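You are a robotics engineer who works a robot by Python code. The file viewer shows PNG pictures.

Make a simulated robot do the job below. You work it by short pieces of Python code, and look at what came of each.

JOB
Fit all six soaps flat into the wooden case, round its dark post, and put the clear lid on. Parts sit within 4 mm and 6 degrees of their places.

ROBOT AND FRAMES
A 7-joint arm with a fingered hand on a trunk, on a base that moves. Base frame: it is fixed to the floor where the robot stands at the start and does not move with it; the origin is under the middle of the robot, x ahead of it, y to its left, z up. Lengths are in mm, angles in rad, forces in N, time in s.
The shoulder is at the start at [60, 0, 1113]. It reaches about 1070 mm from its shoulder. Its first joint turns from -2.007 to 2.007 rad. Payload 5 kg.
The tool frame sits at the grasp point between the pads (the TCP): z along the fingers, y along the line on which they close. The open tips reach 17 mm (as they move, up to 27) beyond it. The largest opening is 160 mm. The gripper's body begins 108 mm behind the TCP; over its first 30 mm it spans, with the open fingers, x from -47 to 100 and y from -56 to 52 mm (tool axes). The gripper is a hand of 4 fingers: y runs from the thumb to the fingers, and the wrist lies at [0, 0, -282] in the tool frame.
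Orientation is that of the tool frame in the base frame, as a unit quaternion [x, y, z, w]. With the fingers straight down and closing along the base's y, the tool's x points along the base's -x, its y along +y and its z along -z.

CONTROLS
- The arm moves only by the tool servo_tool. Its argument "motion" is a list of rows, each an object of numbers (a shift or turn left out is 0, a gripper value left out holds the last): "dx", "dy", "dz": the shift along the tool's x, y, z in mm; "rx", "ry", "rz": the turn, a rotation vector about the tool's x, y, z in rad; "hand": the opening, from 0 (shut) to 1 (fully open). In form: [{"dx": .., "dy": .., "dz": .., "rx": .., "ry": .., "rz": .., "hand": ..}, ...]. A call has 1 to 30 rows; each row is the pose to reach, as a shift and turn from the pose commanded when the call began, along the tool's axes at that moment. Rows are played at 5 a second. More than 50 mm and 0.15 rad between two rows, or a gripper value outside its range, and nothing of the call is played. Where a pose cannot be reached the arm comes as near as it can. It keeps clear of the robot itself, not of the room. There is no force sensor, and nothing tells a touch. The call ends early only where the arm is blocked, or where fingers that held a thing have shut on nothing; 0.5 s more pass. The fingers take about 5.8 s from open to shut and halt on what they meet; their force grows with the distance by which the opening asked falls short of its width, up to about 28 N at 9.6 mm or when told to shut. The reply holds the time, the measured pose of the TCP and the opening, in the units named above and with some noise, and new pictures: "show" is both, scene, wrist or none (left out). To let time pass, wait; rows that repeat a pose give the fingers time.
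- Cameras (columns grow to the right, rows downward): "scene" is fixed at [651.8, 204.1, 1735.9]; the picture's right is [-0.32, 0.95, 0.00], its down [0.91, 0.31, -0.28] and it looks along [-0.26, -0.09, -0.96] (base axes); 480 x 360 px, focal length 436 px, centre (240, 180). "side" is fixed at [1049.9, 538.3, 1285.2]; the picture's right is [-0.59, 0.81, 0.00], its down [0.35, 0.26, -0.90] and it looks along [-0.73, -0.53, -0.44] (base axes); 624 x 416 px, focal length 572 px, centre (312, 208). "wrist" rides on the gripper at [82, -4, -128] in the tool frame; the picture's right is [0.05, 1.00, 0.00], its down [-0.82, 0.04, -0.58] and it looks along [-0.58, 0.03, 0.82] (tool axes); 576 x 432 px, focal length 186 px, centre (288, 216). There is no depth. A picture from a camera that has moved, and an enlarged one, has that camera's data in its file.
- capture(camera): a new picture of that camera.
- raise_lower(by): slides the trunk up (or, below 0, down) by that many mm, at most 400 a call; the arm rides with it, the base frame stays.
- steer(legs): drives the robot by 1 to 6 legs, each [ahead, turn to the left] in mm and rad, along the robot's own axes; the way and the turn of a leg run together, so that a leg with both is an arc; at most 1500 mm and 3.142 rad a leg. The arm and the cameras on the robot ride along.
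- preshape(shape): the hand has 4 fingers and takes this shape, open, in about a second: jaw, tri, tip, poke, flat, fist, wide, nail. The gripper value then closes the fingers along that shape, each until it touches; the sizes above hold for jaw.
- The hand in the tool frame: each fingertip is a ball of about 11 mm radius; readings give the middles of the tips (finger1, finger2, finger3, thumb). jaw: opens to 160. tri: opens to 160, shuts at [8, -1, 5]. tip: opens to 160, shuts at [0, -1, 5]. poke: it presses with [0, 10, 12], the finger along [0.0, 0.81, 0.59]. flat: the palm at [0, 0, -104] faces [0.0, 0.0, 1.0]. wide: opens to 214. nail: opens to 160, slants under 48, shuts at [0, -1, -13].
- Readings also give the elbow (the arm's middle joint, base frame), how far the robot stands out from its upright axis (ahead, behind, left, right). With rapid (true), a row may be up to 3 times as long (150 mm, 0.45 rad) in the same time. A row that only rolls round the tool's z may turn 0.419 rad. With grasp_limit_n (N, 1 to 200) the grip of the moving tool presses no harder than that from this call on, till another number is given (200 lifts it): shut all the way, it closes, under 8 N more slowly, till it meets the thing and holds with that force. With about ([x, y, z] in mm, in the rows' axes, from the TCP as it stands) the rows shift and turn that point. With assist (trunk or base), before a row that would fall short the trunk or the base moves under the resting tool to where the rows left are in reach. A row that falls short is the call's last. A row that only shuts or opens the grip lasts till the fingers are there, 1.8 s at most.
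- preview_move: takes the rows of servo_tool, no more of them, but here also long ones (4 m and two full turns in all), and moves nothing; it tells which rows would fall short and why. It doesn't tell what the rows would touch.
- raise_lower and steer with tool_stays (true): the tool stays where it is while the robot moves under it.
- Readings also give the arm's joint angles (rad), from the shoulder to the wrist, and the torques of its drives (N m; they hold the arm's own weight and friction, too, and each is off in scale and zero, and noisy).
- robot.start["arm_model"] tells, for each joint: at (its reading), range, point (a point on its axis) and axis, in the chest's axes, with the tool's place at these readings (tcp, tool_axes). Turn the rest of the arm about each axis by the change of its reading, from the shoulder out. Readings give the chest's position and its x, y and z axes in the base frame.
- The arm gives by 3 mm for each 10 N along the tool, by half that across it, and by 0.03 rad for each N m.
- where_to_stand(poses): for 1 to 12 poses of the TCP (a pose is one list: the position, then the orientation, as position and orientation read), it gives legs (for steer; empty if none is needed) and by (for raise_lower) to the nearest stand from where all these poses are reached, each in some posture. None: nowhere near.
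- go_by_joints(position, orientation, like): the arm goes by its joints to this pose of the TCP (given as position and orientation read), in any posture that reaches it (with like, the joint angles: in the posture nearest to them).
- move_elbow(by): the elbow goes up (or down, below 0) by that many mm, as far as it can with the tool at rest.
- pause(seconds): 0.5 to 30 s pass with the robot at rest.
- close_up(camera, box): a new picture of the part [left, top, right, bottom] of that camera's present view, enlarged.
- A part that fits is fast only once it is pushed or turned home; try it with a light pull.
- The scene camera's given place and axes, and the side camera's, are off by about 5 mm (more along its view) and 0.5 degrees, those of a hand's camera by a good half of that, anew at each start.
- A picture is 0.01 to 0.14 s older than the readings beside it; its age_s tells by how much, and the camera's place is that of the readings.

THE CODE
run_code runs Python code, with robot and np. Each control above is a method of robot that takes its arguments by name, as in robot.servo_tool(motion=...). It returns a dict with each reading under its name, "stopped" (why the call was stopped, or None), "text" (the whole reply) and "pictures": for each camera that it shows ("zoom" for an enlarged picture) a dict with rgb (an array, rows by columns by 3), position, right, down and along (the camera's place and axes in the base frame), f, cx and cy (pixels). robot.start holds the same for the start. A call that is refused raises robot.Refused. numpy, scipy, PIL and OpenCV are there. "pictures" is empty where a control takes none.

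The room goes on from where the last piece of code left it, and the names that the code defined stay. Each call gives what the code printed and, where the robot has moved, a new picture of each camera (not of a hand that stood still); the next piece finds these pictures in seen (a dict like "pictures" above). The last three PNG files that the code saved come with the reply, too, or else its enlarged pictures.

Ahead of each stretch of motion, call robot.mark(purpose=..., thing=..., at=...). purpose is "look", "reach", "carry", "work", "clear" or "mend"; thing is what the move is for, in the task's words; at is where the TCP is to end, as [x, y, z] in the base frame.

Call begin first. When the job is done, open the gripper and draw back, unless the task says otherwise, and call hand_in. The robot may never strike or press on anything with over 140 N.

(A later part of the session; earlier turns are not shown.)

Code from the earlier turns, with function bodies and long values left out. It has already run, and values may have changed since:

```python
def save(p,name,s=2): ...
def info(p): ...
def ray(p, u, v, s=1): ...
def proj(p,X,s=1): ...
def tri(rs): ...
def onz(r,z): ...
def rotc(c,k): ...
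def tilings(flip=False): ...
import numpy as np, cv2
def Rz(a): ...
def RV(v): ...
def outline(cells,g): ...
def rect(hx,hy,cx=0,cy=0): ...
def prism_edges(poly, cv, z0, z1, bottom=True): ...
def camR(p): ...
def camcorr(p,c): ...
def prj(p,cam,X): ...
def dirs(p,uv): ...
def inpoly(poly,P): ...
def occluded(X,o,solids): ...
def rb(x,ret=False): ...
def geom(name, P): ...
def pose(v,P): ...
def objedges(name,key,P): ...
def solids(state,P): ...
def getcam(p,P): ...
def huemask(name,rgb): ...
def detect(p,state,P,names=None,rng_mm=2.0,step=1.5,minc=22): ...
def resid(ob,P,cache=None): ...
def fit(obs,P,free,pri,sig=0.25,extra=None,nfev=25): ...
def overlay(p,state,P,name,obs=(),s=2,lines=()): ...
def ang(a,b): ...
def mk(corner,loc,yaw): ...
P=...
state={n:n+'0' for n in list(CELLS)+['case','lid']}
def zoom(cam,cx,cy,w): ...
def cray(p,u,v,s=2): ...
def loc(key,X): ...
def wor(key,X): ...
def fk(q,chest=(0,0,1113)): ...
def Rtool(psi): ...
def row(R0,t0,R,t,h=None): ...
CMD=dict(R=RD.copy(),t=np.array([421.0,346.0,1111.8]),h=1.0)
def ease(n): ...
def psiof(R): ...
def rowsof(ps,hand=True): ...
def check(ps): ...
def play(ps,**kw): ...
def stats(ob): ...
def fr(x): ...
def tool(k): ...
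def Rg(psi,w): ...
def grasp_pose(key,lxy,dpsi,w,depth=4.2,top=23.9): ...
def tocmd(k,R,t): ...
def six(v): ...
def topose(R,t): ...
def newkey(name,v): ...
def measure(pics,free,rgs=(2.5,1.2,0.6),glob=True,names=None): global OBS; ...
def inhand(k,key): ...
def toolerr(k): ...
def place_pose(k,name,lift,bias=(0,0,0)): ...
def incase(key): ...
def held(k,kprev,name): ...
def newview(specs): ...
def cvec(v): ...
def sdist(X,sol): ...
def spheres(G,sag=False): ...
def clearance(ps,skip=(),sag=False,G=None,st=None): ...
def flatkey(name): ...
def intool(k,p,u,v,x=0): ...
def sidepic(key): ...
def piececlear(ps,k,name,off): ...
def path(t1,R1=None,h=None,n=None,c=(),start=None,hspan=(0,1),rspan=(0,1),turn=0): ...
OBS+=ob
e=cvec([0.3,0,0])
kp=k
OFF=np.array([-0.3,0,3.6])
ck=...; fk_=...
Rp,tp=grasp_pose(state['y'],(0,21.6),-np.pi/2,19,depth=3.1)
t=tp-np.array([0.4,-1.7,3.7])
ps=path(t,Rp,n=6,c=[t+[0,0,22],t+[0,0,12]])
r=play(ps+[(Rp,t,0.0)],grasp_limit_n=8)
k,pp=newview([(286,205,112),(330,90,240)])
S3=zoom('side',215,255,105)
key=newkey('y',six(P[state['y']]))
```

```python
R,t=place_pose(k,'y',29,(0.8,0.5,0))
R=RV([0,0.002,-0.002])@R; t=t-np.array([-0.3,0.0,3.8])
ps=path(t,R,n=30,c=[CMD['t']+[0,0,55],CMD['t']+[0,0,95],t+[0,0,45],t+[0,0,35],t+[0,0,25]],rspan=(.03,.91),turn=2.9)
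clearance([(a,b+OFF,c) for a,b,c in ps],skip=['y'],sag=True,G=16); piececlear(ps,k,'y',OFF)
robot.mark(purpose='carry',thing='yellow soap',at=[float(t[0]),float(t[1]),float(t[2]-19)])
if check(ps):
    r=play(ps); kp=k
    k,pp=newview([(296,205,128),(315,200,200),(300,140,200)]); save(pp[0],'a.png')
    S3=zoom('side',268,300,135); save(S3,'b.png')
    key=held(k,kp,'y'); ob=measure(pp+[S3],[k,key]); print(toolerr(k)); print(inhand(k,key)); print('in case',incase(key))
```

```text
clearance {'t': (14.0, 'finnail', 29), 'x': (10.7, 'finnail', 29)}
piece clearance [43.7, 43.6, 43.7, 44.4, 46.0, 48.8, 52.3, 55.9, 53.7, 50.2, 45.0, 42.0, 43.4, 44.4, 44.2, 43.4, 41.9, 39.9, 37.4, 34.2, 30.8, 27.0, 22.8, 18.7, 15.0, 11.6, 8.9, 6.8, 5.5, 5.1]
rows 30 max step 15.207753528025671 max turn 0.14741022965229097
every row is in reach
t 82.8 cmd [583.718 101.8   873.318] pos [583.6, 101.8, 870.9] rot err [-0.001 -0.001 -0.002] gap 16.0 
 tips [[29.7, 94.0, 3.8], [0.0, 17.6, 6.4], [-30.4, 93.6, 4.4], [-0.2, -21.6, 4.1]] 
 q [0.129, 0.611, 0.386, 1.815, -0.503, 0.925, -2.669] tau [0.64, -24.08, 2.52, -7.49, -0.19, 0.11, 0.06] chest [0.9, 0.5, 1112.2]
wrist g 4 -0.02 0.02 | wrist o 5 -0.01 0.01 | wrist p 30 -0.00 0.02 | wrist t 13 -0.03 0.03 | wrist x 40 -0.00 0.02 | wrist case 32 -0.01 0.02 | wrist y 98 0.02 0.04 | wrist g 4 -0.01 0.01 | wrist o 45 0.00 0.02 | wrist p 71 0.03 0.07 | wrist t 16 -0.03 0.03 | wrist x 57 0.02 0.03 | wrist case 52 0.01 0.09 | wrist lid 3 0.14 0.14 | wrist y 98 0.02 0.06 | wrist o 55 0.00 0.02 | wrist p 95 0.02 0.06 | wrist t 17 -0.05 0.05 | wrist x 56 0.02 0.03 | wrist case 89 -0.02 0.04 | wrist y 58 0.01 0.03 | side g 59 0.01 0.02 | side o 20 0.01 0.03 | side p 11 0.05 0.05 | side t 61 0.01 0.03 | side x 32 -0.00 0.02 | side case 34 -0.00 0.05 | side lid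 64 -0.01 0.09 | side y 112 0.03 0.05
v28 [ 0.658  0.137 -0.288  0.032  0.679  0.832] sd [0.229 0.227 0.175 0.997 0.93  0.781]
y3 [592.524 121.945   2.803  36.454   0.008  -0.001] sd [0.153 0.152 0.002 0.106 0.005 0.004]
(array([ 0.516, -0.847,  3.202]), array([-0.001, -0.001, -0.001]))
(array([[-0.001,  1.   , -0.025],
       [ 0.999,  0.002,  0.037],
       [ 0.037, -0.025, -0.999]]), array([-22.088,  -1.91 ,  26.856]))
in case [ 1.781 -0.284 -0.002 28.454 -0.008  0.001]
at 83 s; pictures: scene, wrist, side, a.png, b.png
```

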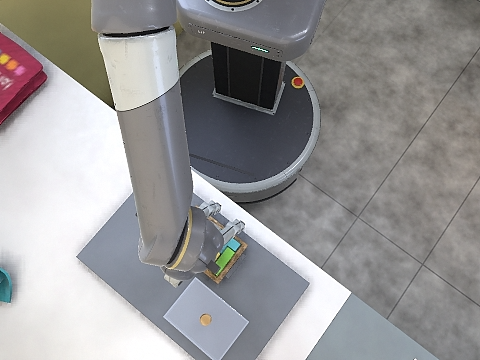

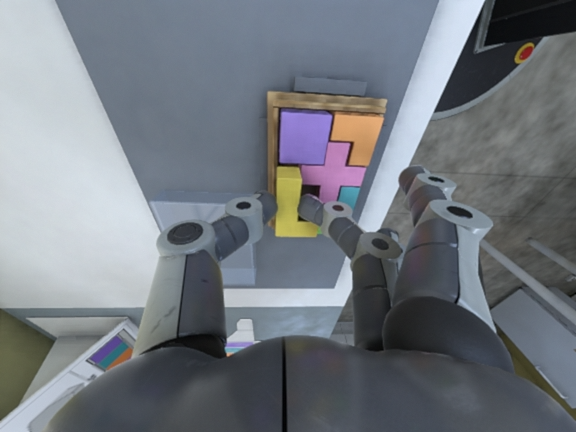

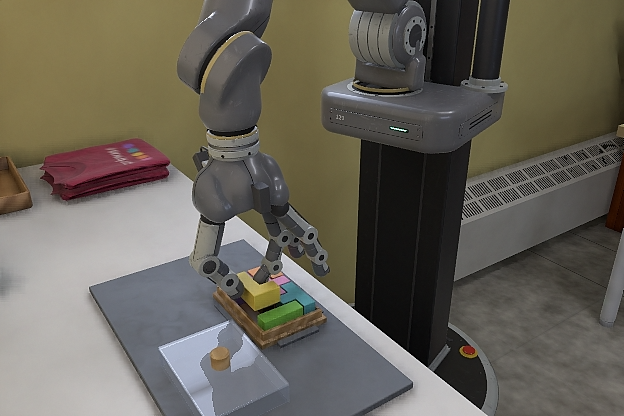

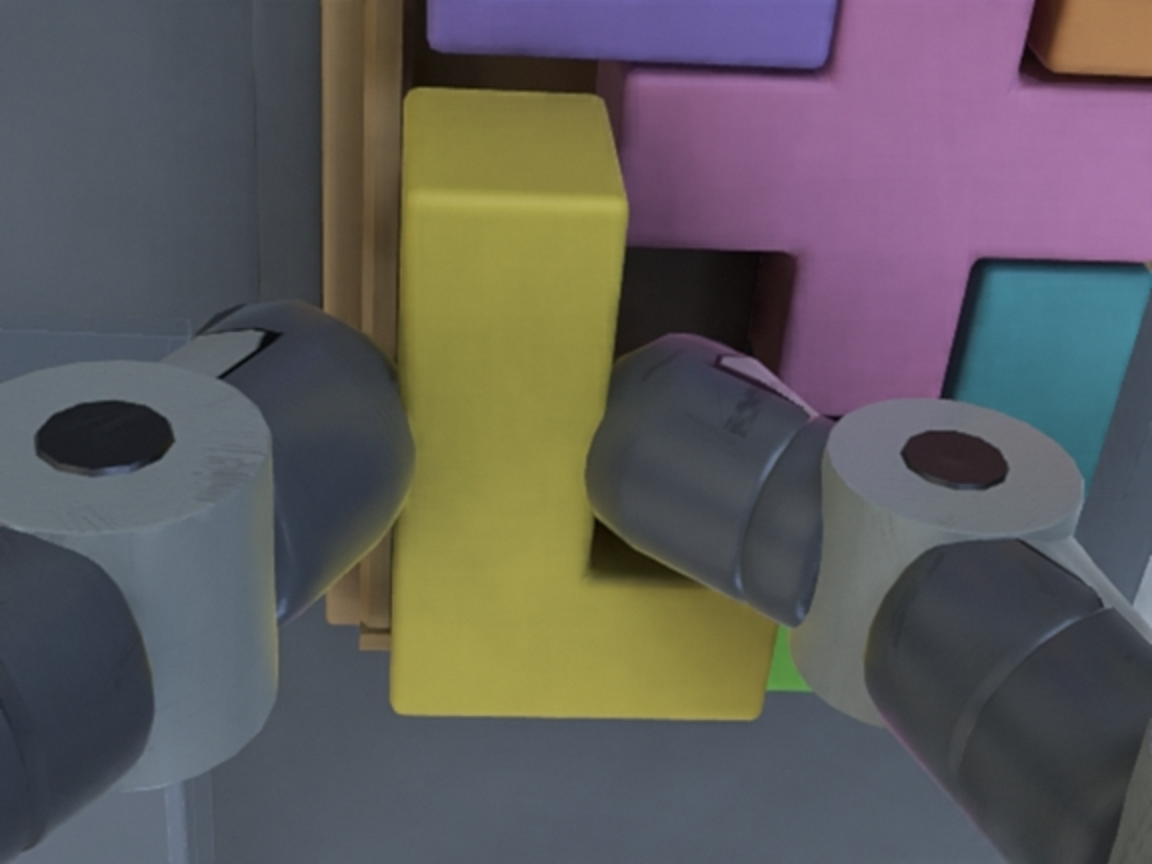

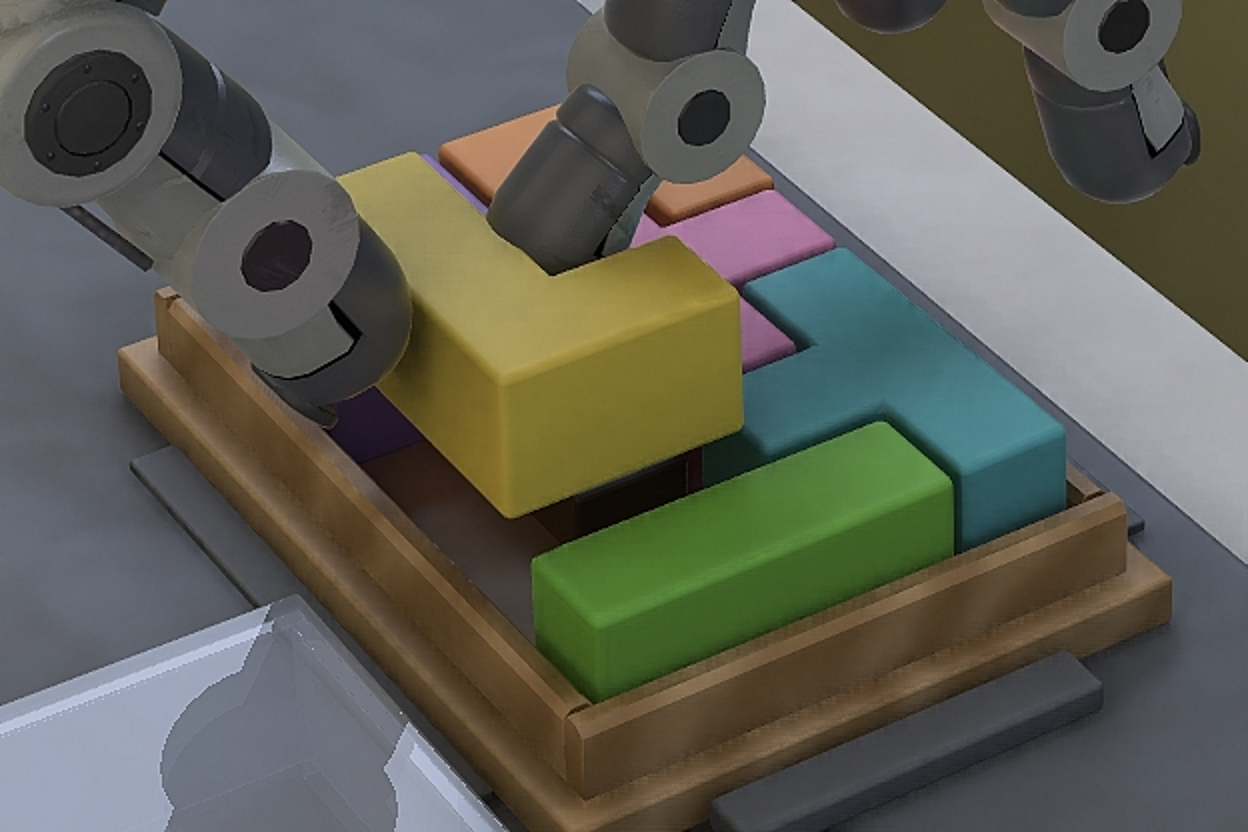

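```python
t=CMD['t']+cvec([-1.3,0.55,-14.2]); e=cvec([0.7,0,0])
ps=path(t,n=6,c=[t+e+[0,0,14],t+e+[0,0,13],t+e+[0,0,11],t+[0,0,5]])
r=play(ps); kp=k
k,pp=newview([(296,205,128),(315,200,200),(300,140,200)]); save(pp[0],'a.png')
S3=zoom('side',268,300,135); save(S3,'b.png')
key=held(k,kp,'y'); ob=measure(pp+[S3],[k,key]); print(toolerr(k)); print(inhand(k,key)); print('in case',incase(key))
for lf in (12,11,10,9,8):
    R,t=place_pose(k,'y',lf,(0.2,0.6,0)); print(lf); clearance([(R,t,16/160)],skip=['y']); clearance([(R,t,21/160)],skip=['y'])
```

```text
t 84.5 cmd [582.673 102.748 859.118] pos [583.1, 102.7, 858.8] rot err [-0.001 -0.001 -0.002] gap 15.7 
 tips [[29.7, 94.0, 3.8], [0.0, 17.6, 6.4], [-30.4, 93.6, 4.4], [0.2, -20.1, 2.6]] 
 q [0.122, 0.632, 0.379, 1.822, -0.506, 0.894, -2.648] tau [0.62, -24.15, 2.61, -7.69, -0.06, 0.15, -0.02] chest [0.9, 0.5, 1112.2]
wrist g 45 -0.02 0.02 | wrist o 3 -0.02 0.02 | wrist p 39 0.01 0.02 | wrist t 7 -0.03 0.04 | wrist x 27 0.00 0.01 | wrist case 33 -0.02 0.03 | wrist y 77 -0.00 0.03 | wrist g 43 -0.01 0.03 | wrist o 44 0.02 0.03 | wrist p 73 0.03 0.05 | wrist t 19 -0.03 0.03 | wrist x 44 0.02 0.02 | wrist case 50 -0.06 0.06 | wrist y 78 0.01 0.04 | wrist o 54 0.02 0.03 | wrist p 95 0.03 0.06 | wrist t 13 -0.02 0.02 | wrist x 47 0.01 0.02 | wrist case 85 -0.02 0.06 | wrist y 33 0.02 0.04 | side g 58 0.01 0.02 | side o 21 -0.00 0.02 | side p 36 0.01 0.03 | side t 59 0.02 0.03 | side x 28 -0.00 0.01 | side case 32 -0.01 0.06 | side lid 59 0.02 0.05 | side y 83 0.03 0.05
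v29 [-0.619  0.032 -0.467 -0.272 -0.314 -0.393] sd [0.222 0.214 0.166 0.953 0.95  0.785]
y4 [591.784 123.231   2.801  23.046   0.005   0.049] sd [0.155 0.158 0.002 0.136 0.006 0.005]
(array([ 0.274, -0.349,  4.2  ]), array([-0.002, -0.001, -0.001]))
(array([[-0.002,  1.   , -0.022],
       [ 0.996,  0.004,  0.087],
       [ 0.087, -0.022, -0.996]]), array([-22.138,  -2.491,  26.803]))
in case [ 0.684  0.679 -0.004 15.046 -0.005 -0.049]
12
clearance {'p': (19.0, 'fin', 0), 't': (6.4, 'finnail', 0), 'x': (1.7, 'finnail', 0), 'case': (6.3, 'finnail', 0), 'lid': (13.8, 'thunail', 0)}
clearance {'p': (19.1, 'fin', 0), 't': (5.6, 'finnail', 0), 'x': (-0.5, 'finnail', 0), 'case': (6.6, 'finnail', 0), 'lid': (13.2, 'thunail', 0)}
11
clearance {'p': (18.7, 'fin', 0), 't': (6.3, 'finnail', 0), 'x': (1.3, 'fin', 0), 'case': (5.3, 'finnail', 0), 'lid': (13.4, 'thunail', 0)}
clearance {'p': (18.8, 'fin', 0), 't': (5.5, 'finnail', 0), 'x': (-1.0, 'finnail', 0), 'case': (5.6, 'finnail', 0), 'lid': (12.8, 'thunail', 0)}
10
clearance {'p': (18.4, 'fin', 0), 't': (6.3, 'finnail', 0), 'x': (0.6, 'fin', 0), 'case': (4.3, 'finnail', 0), 'lid': (13.2, 'thunail', 0)}
clearance {'p': (18.5, 'fin', 0), 't': (5.4, 'finnail', 0), 'x': (-1.1, 'finnail', 0), 'case': (4.6, 'finnail', 0), 'lid': (12.5, 'thunail', 0)}
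9
clearance {'p': (18.2, 'fin', 0), 't': (6.3, 'finnail', 0), 'x': (-0.1, 'fin', 0), 'case': (3.3, 'finnail', 0), 'lid': (12.9, 'thunail', 0)}
clearance {'p': (18.2, 'fin', 0), 't': (5.4, 'finnail', 0), 'x': (-1.1, 'finnail', 0), 'case': (3.6, 'finnail', 0), 'lid': (12.3, 'thunail', 0)}
8
clearance {'p': (18.0, 'fin', 0), 't': (6.1, 'finnail', 0), 'x': (-0.6, 'fin', 0), 'case': (2.3, 'finnail', 0), 'lid': (12.8, 'thunail', 0)}
clearance {'p': (18.0, 'fin', 0), 't': (5.4, 'finnail', 0), 'x': (-1.1, 'finnail', 0), 'case': (2.6, 'finnail', 0), 'lid': (11.9, 'thu', 0)}
at 84 s; pictures: scene, wrist, side, a.png, b.png
```

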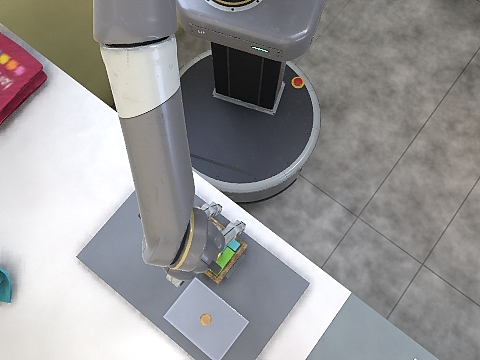

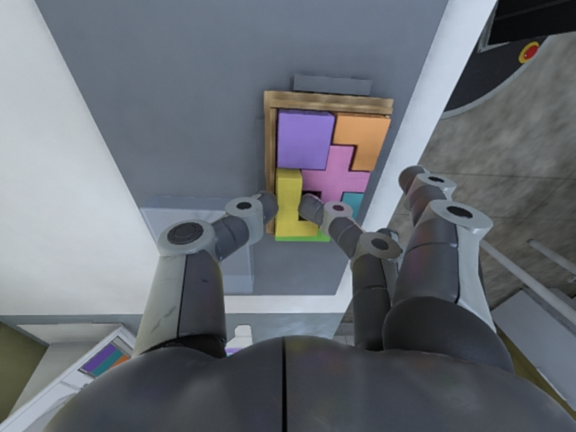

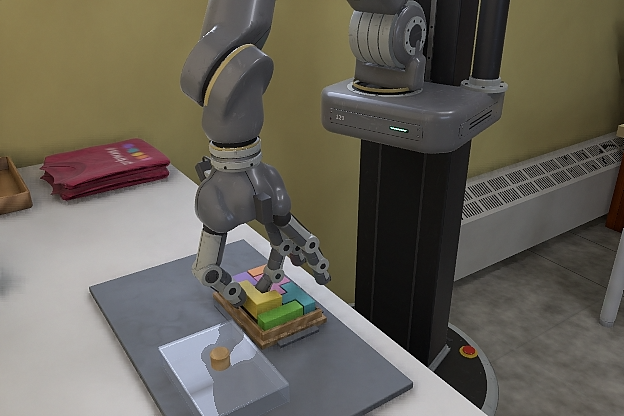

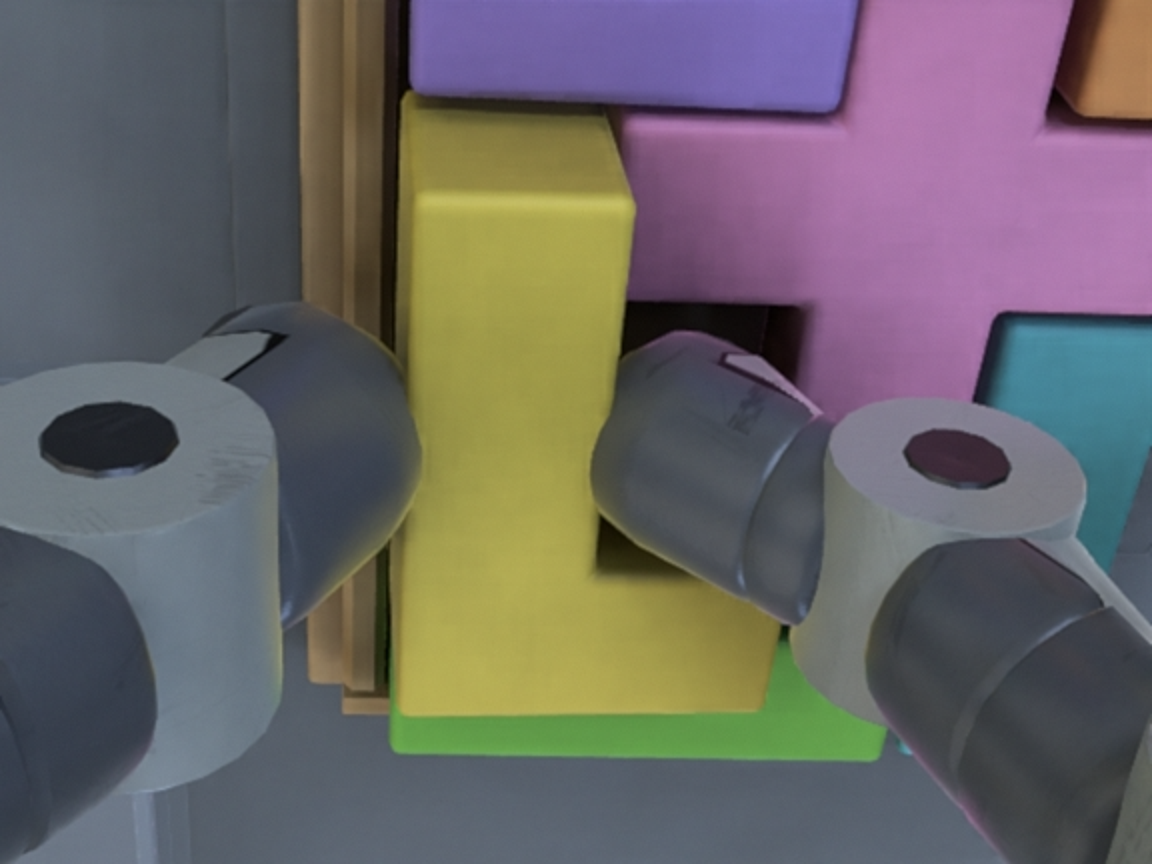

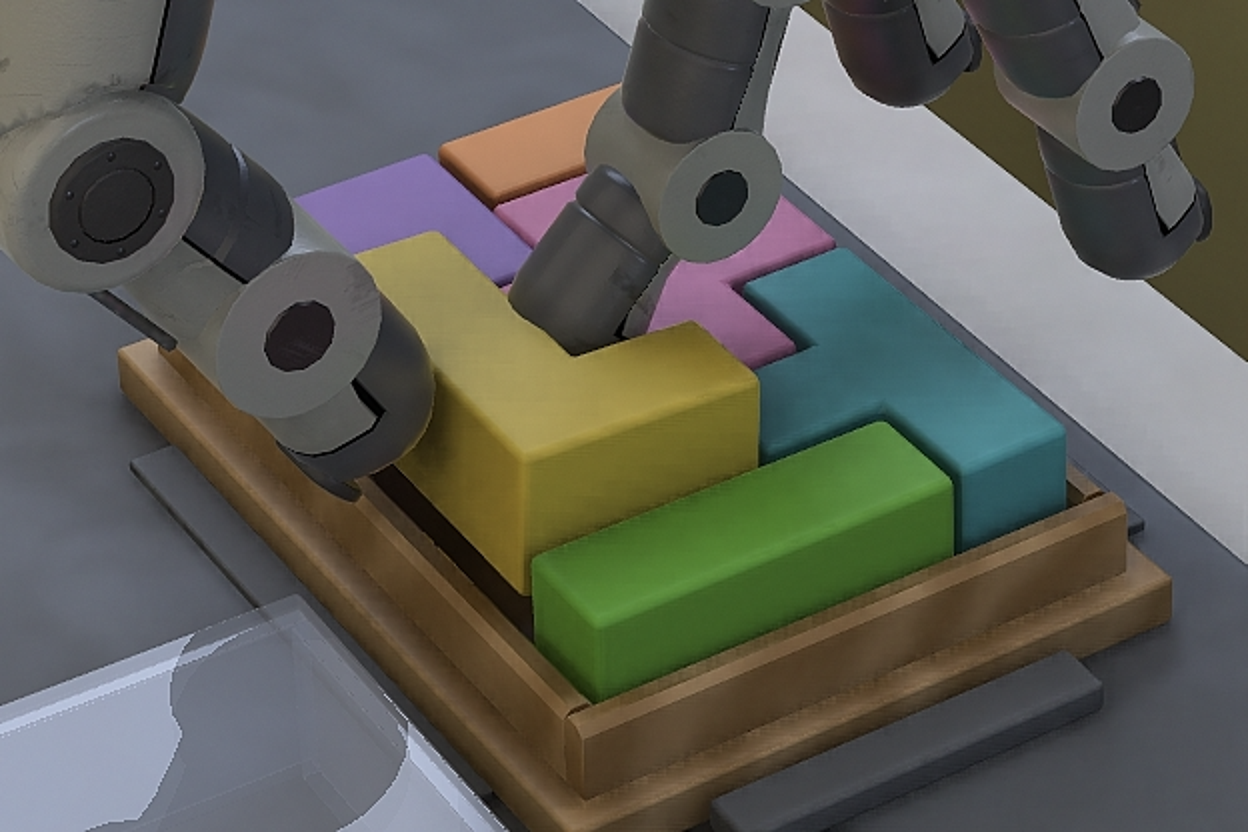

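```python
t=CMD['t']+cvec([-0.35,-0.1,-5.2])
ps=path(t,n=3,c=[t+[0,0,4.5]])
r=play(ps); kp=k
k,pp=newview([(296,205,128),(315,200,200),(300,140,200)]); save(pp[0],'a.png')
S3=zoom('side',268,300,135); save(S3,'b.png')
ck=newkey('case',P[state['case']]); fk_=[flatkey(n) for n in 'gopxt']
key=held(k,kp,'y'); ob=measure(pp+[S3],[k,key,ck]+fk_,glob=False); print(toolerr(k)); print(inhand(k,key))
for n in 'gopxty': print(n,incase(state[n]))
```

```text
t 85.4 cmd [582.31  102.77  853.918] pos [583.2, 103.9, 853.8] rot err [-0.002 -0.004 -0.002] gap 15.7 
 tips [[29.7, 94.0, 3.8], [0.0, 17.6, 6.4], [-30.4, 93.6, 4.4], [0.2, -20.1, 2.6]] 
 q [0.12, 0.641, 0.377, 1.824, -0.508, 0.88, -2.639] tau [1.61, -24.77, 2.7, -7.59, -0.13, 0.1, 0.0] chest [1.0, 0.4, 1112.2]
wrist g 51 -0.01 0.02 | wrist p 43 0.01 0.02 | wrist t 6 -0.01 0.02 | wrist x 21 -0.01 0.02 | wrist case 34 -0.01 0.03 | wrist y 73 0.00 0.04 | wrist g 55 0.01 0.02 | wrist o 45 0.01 0.02 | wrist p 74 0.04 0.04 | wrist t 20 -0.01 0.02 | wrist x 41 -0.00 0.03 | wrist case 52 -0.01 0.05 | wrist y 65 -0.00 0.04 | wrist o 53 -0.00 0.02 | wrist p 94 0.02 0.03 | wrist t 10 -0.03 0.03 | wrist x 41 -0.00 0.02 | wrist case 82 -0.02 0.06 | wrist y 22 -0.01 0.03 | side g 59 0.02 0.02 | side o 23 -0.01 0.01 | side p 41 -0.03 0.05 | side t 59 0.02 0.03 | side x 35 0.00 0.01 | side case 32 -0.02 0.08 | side lid 61 0.03 0.05 | side y 55 0.01 0.04
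v30 [ 0.129 -0.663 -0.297 -0.335  1.747  0.797] sd [0.344 0.366 0.18  1.961 1.878 1.582]
y5 [591.21  123.521   2.804  17.449   0.007   0.048] sd [0.146 0.128 0.003 0.172 0.006 0.007]
case10 [552.674 104.455  -0.336] sd [0.1   0.144 0.002]
g14 [579.022 149.007   1.232   8.019   0.      0.   ] sd [0.12  0.105 0.005 0.074 0.001 0.001]
o15 [506.812  66.884  -0.337   7.998  -0.     -0.   ] sd [0.16  0.155 0.005 0.082 0.001 0.001]
p10 [545.334  54.017  -0.34    7.998   0.     -0.   ] sd [0.119 0.129 0.004 0.08  0.001 0.001]
x8 [540.135  97.961  -1.901   8.014   0.     -0.   ] sd [0.111 0.13  0.004 0.081 0.001 0.001]
t6 [534.106 142.3     2.815   8.01    0.     -0.   ] sd [0.136 0.164 0.005 0.087 0.001 0.001]
(array([ 0.149, -0.075,  3.811]), array([-0.   , -0.001, -0.   ]))
(array([[-0.   ,  1.   , -0.026],
       [ 0.996,  0.002,  0.088],
       [ 0.088, -0.025, -0.996]]), array([-22.066,  -2.455,  26.842]))
g [ 0.173  0.751 -0.003  0.019 -0.     0.   ]
o [-0.897 -0.599 -0.001 -0.002 -0.    -0.   ]
p [-0.287 -0.035 -0.004 -0.002  0.    -0.   ]
x [ 0.306 -0.267  0.006  0.014 -0.    -0.   ]
t [-0.015 -0.4    0.01   0.01  -0.     0.   ]
y [ 0.087  0.714 -0.001  9.449 -0.007 -0.048]
at 85 s; pictures: scene, wrist, side, a.png, b.png
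```

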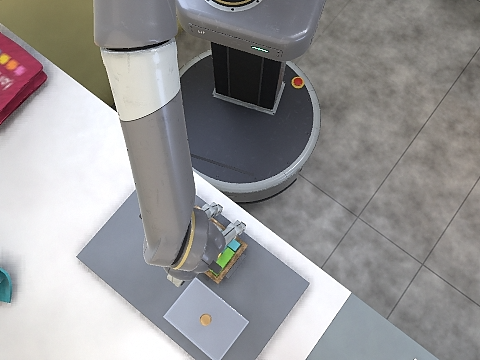

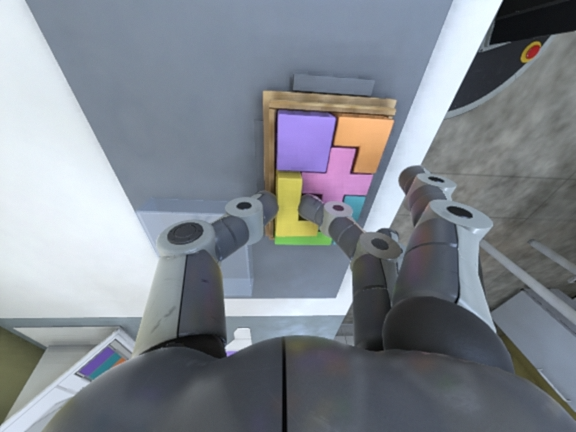

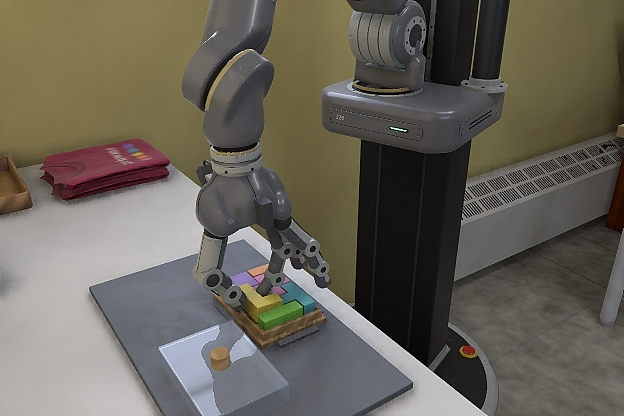

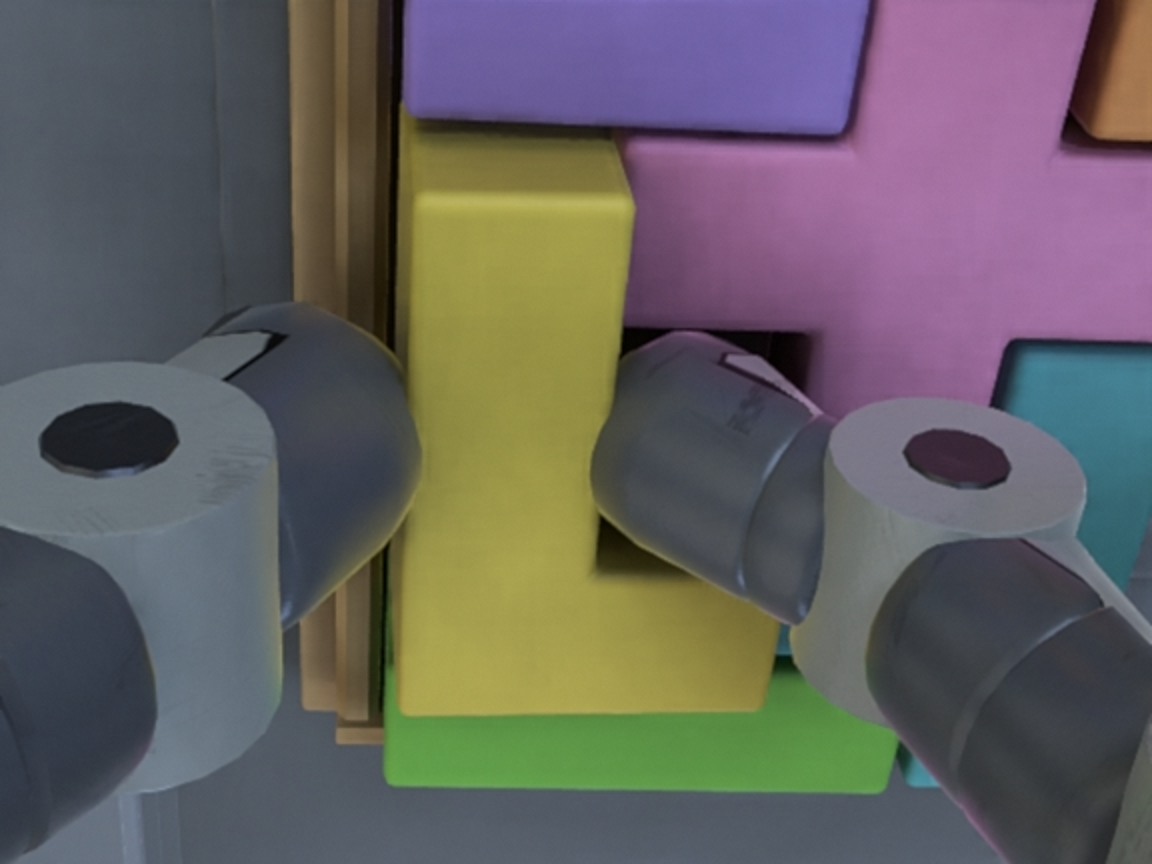

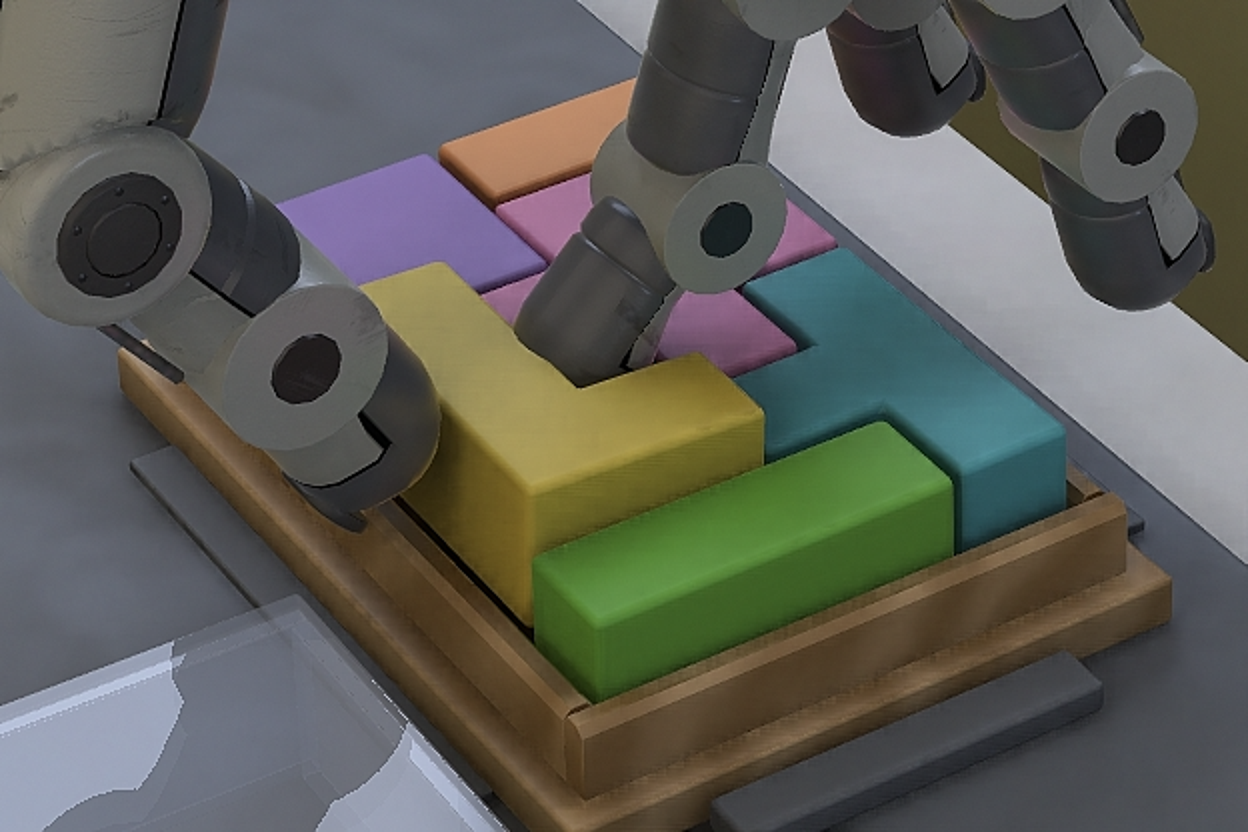

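```python
t=CMD['t']+cvec([0.6,0,0])
robot.mark(purpose='clear',thing='yellow soap',at=[float(x) for x in t])
r=play([(CMD['R'],t,CMD['h']),(CMD['R'],t,22/160)]); kp=k
k,pp=newview([(296,205,128),(315,200,200),(300,140,200)]); save(pp[0],'a.png')
S3=zoom('side',268,300,135); save(S3,'b.png')
ck=newkey('case',P[state['case']]); fk_=[flatkey(n) for n in 'gopxt']
v=P[state['y']].copy(); v[3:]=[8,0,0]; key=newkey('y',v)
ob=measure(pp+[S3],[k,key,ck]+fk_,glob=False); print(toolerr(k))
for n in 'gopxty': print(n,incase(state[n]))
```

```text
t 86.9 cmd [582.876 102.572 853.918] pos [583.0, 103.9, 854.0] rot err [-0.001 -0.001 -0.002] gap 20.7 
 tips [[30.4, 118.3, -9.5], [-1.0, 20.4, 7.0], [-29.4, 116.1, -8.3], [-0.2, -23.4, 3.9]] 
 q [0.12, 0.641, 0.377, 1.824, -0.506, 0.881, -2.641] tau [0.74, -23.97, 3.19, -7.76, -0.05, 0.24, -0.08] chest [0.9, 0.5, 1112.2]
wrist g 54 -0.01 0.02 | wrist p 42 0.01 0.02 | wrist t 9 -0.03 0.03 | wrist x 22 -0.02 0.03 | wrist case 38 0.00 0.02 | wrist y 53 0.00 0.03 | wrist g 57 0.01 0.02 | wrist o 44 0.01 0.02 | wrist p 75 0.02 0.04 | wrist t 24 0.00 0.02 | wrist x 46 -0.00 0.02 | wrist case 56 -0.01 0.05 | wrist y 65 0.01 0.04 | wrist o 53 0.01 0.02 | wrist p 94 0.02 0.05 | wrist t 10 -0.01 0.01 | wrist x 44 -0.00 0.01 | wrist case 84 -0.02 0.05 | wrist y 32 0.03 0.06 | side g 59 0.02 0.03 | side o 25 -0.00 0.01 | side p 42 0.02 0.05 | side t 65 0.01 0.03 | side x 39 0.01 0.02 | side case 36 -0.01 0.07 | side lid 57 0.01 0.05 | side y 50 -0.01 0.02
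v31 [ 0.016 -0.714 -0.269 -0.115  1.873  1.04 ] sd [0.348 0.363 0.176 1.944 1.883 1.59 ]
y6 [590.917 122.588   2.811   8.047  -0.001   0.001] sd [0.136 0.134 0.003 0.166 0.007 0.006]
case11 [552.674 104.432  -0.336] sd [0.096 0.135 0.001]
g15 [579.057 149.079   1.23    8.014   0.      0.   ] sd [0.114 0.102 0.005 0.073 0.001 0.001]
o16 [506.821  66.896  -0.337   8.003  -0.     -0.   ] sd [0.158 0.15  0.005 0.081 0.001 0.001]
p11 [545.344  54.009  -0.338   7.996   0.     -0.   ] sd [0.118 0.126 0.004 0.079 0.001 0.001]
x9 [539.861  98.036  -1.903   8.008   0.      0.   ] sd [0.108 0.119 0.003 0.078 0.001 0.001]
t7 [534.092 142.321   2.816   8.014   0.      0.   ] sd [0.123 0.145 0.005 0.079 0.001 0.001]
(array([-0.469,  0.074,  4.05 ]), array([-0., -0., -0.]))
g [ 0.17   0.853 -0.004  0.014 -0.     0.   ]
o [-0.896 -0.566 -0.001  0.003 -0.    -0.   ]
p [-0.278 -0.016 -0.002 -0.004  0.    -0.   ]
x [ 0.015 -0.266  0.004  0.008  0.    -0.   ]
t [-0.045 -0.366  0.01   0.014 -0.    -0.   ]
y [ 0.109 -0.239  0.006  0.047  0.001 -0.001]
at 87 s; pictures: scene, wrist, side, a.png, b.png
```

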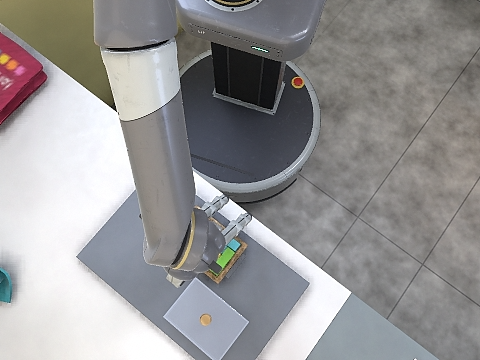

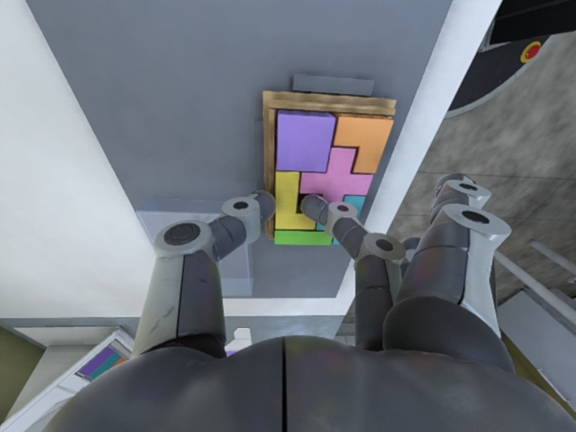

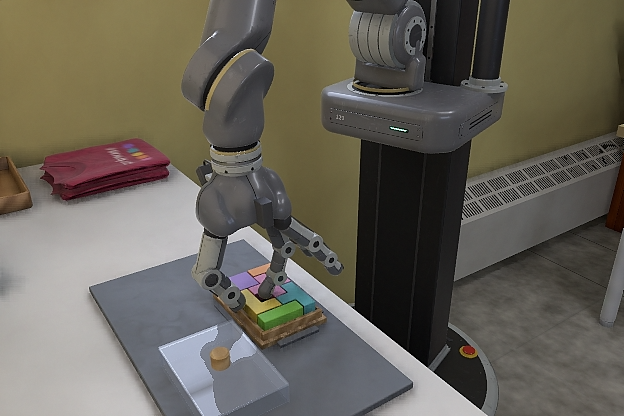

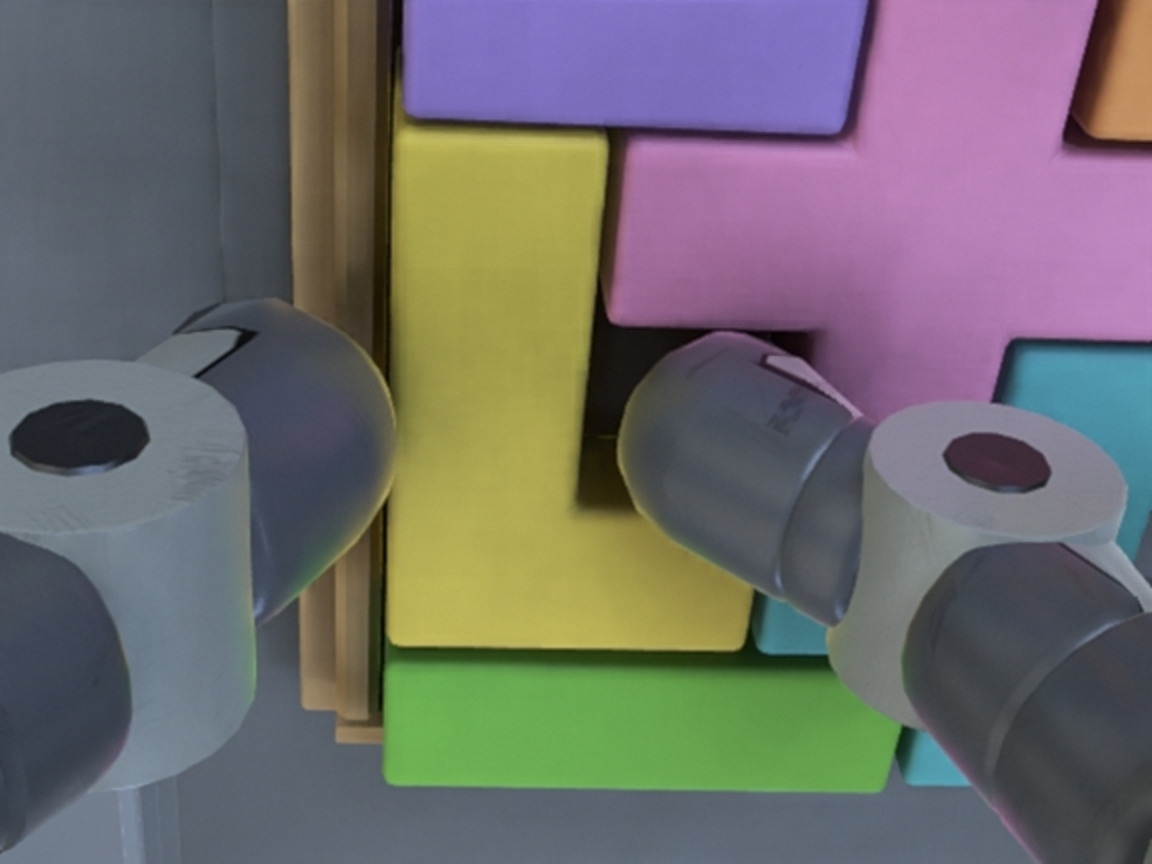

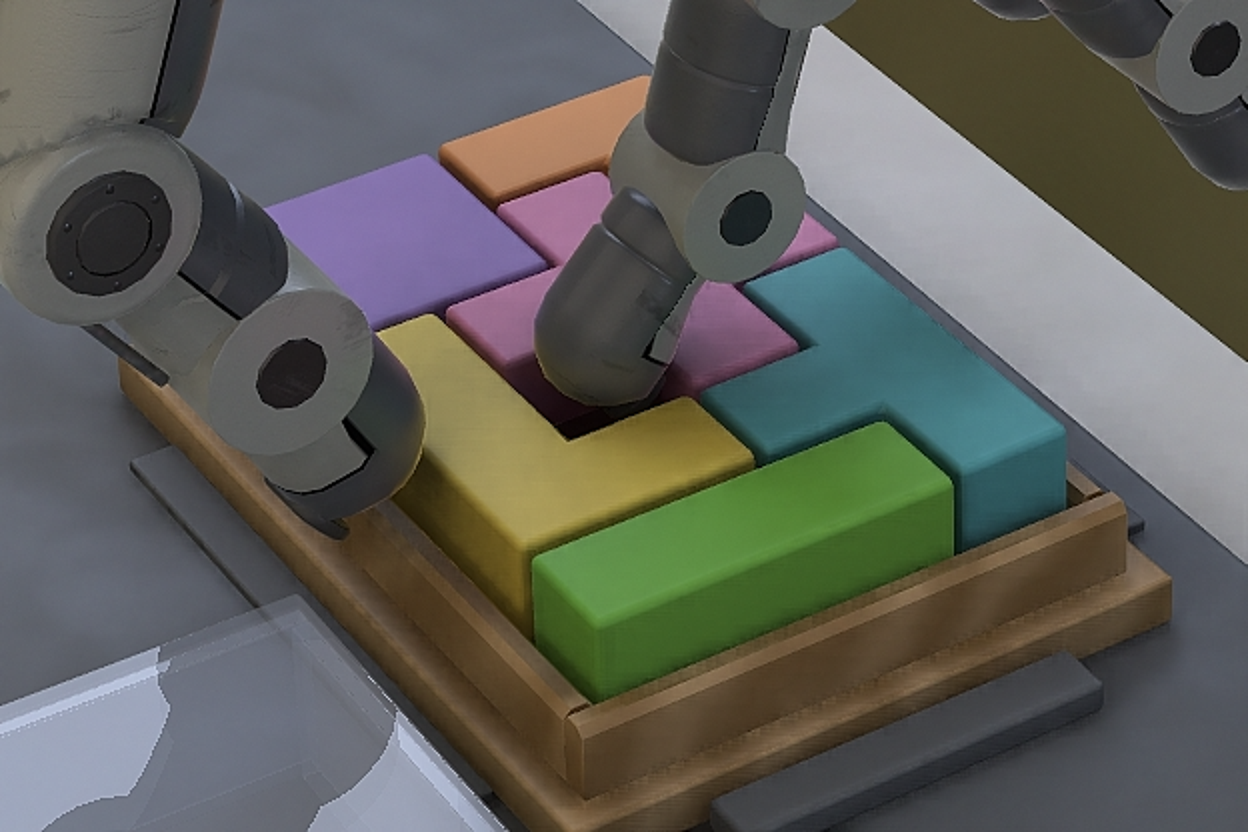

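```python
OBS+=ob
yk=flatkey('y')
OFF=np.array([0.2,-0.2,3.8])
Rp=Rtool(P[state['lid']][2]+np.pi/2)@RV([-0.025,0,0])
tp=wor(state['lid'],[0,0,51.0])-Rp@[0,-1.0,0]
t=tp-OFF+[0,0,24]
ps=path(t,Rp,h=34/160,n=10,c=[CMD['t']+[0,0,35],CMD['t']+[0,0,55],t+[0,0,30],t+[0,0,18]],hspan=(.3,.8),rspan=(.12,.8))
clearance([(a,b+OFF,c) for a,b,c in ps],sag=False)
if check(ps):
    robot.mark(purpose='reach',thing='clear lid',at=[float(x) for x in tp])
    r=play(ps)
    k,pp=newview([(286,195,200),(400,120,240)]); 
    S3=zoom('side',235,355,180); B5=zoom('scene',207,245,112); save(B5,'c.png')
    ck=newkey('case',P[state['case']]); fk_=[flatkey(n) for n in 'gopxty']
    ob=measure(pp+[S3,B5],[k,ck]+fk_); print(toolerr(k))
    for n in 'gopxty': print(n,incase(state[n]))
    def knoblines(key):
        a=np.linspace(0,2*np.pi,25);L=[]
        for rr,z in ((11,28.6),(11,44.4),(9,46.4)):
            X=wor(key,np.c_[rr*np.cos(a),rr*np.sin(a),0*a+z]); L+=list(zip(X,X[1:]))
        return L
    overlay(pp[0],{'lid':state['lid']},P,'a.png',ob,lines=knoblines(state['lid']));overlay(S3,{'lid':state['lid']},P,'b.png',ob,lines=knoblines(state['lid']))
```

```text
clearance {'p': (19.8, 'fin', 0), 't': (5.4, 'finnail', 0), 'x': (0.1, 'finnail', 0), 'case': (7.5, 'finnail', 0), 'lid': (13.4, 'thunail', 0), 'y': (4.7, 'finnail', 0)}
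rows 10 max step 30.133900769498684 max turn 0.005576584936724929
every row is in reach
t 89.3 cmd [694.495 155.92  884.989] pos [694.0, 156.3, 884.5] rot err [ 0.001  0.001 -0.001] gap 32.3 
 tips [[29.5, 116.6, -6.4], [0.1, 28.5, 7.5], [-30.6, 122.4, -13.8], [0.1, -29.6, 4.1]] 
 q [-0.017, 0.845, 0.353, 1.335, -0.623, 1.216, -2.709] tau [0.99, -30.6, 2.78, -9.5, -0.09, 0.07, -0.03] chest [1.0, 0.6, 1112.2]
wrist g 6 0.02 0.02 | wrist case 32 0.03 0.04 | wrist lid 175 -0.05 0.13 | wrist y 9 0.05 0.05 | wrist g 52 -0.03 0.07 | wrist t 66 0.02 0.04 | wrist x 61 0.03 0.05 | wrist case 93 0.01 0.10 | wrist lid 64 -0.14 0.15 | wrist y 98 0.05 0.06 | side g 47 -0.01 0.02 | side t 6 0.10 0.12 | side case 34 0.03 0.05 | side lid 115 -0.01 0.06 | side y 23 -0.02 0.03 | scene g 57 -0.04 0.04 | scene o 16 0.01 0.03 | scene t 79 -0.03 0.03 | scene x 38 -0.03 0.04 | scene case 121 0.01 0.05 | scene y 24 -0.00 0.06
v32 [ 0.17  -0.974  0.363  0.284 -1.121 -0.565] sd [0.236 0.251 0.193 0.948 0.938 0.666]
case12 [552.628 104.35   -0.336] sd [0.128 0.134 0.001]
g16 [578.984 149.067   1.232   7.979   0.     -0.   ] sd [0.148 0.128 0.003 0.075 0.001 0.001]
o17 [506.746  66.922  -0.343   8.     -0.     -0.   ] sd [1.062 2.827 0.018 0.1   0.001 0.001]
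Traceback (most recent call last):
  File "code55", line 16, in <module>
    ob=measure(pp+[S3,B5],[k,ck]+fk_); print(toolerr(k))
  File "code18", line 23, in measure
    for f in free: print(f,P[f],'sd',sd[f])
                                     ~~^^^
KeyError: 'p12'
at 89 s; pictures: scene, wrist, side, c.png
```

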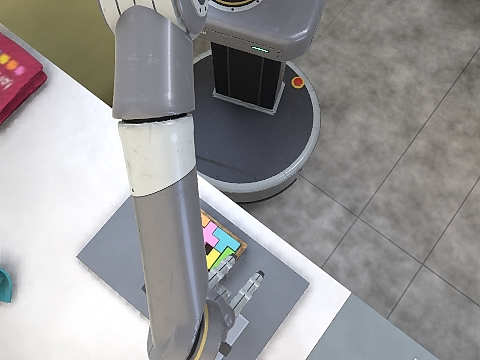

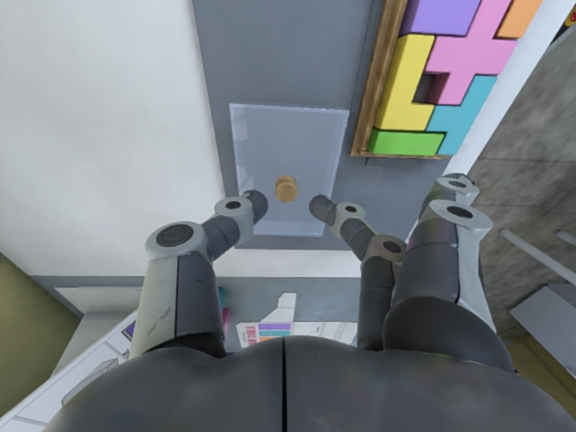

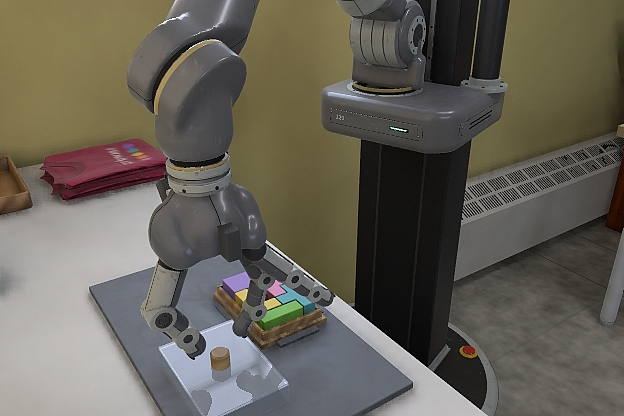

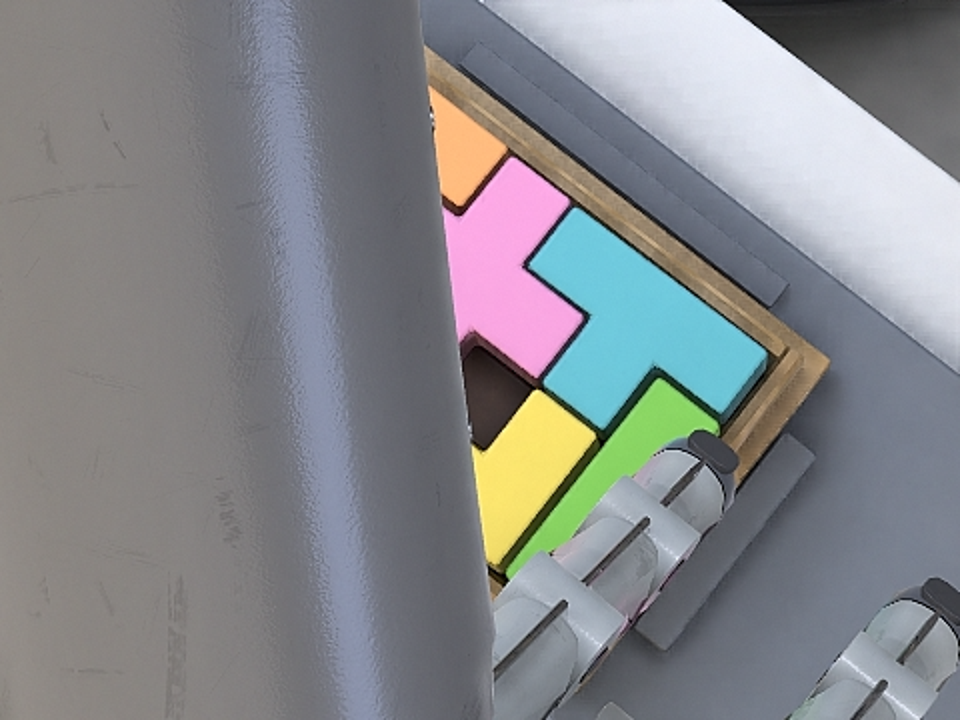

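```python
print(toolerr(k))
def knoblines(key):
    a=np.linspace(0,2*np.pi,25);L=[]
    for rr,z in ((11,28.6),(11,44.4),(9,46.4)):
        X=wor(key,np.c_[rr*np.cos(a),rr*np.sin(a),0*a+z]); L+=list(zip(X,X[1:]))
    return L
S4=zoom('side',218,345,105)
overlay(pp[0],{'lid':state['lid']},P,'a.png',OBS,lines=knoblines(state['lid']));overlay(S4,{'lid':state['lid']},P,'b.png',OBS,lines=knoblines(state['lid']))
Ra,ta=tool(k); print(loc(state['lid'],ta),P['lidd'])
```

```text
(array([0.081, 0.112, 4.346]), array([ 0.   ,  0.001, -0.   ]))
[-1.195  0.186 75.395] [49.085 69.063 28.697]
at 89 s; pictures: a.png, b.png
```

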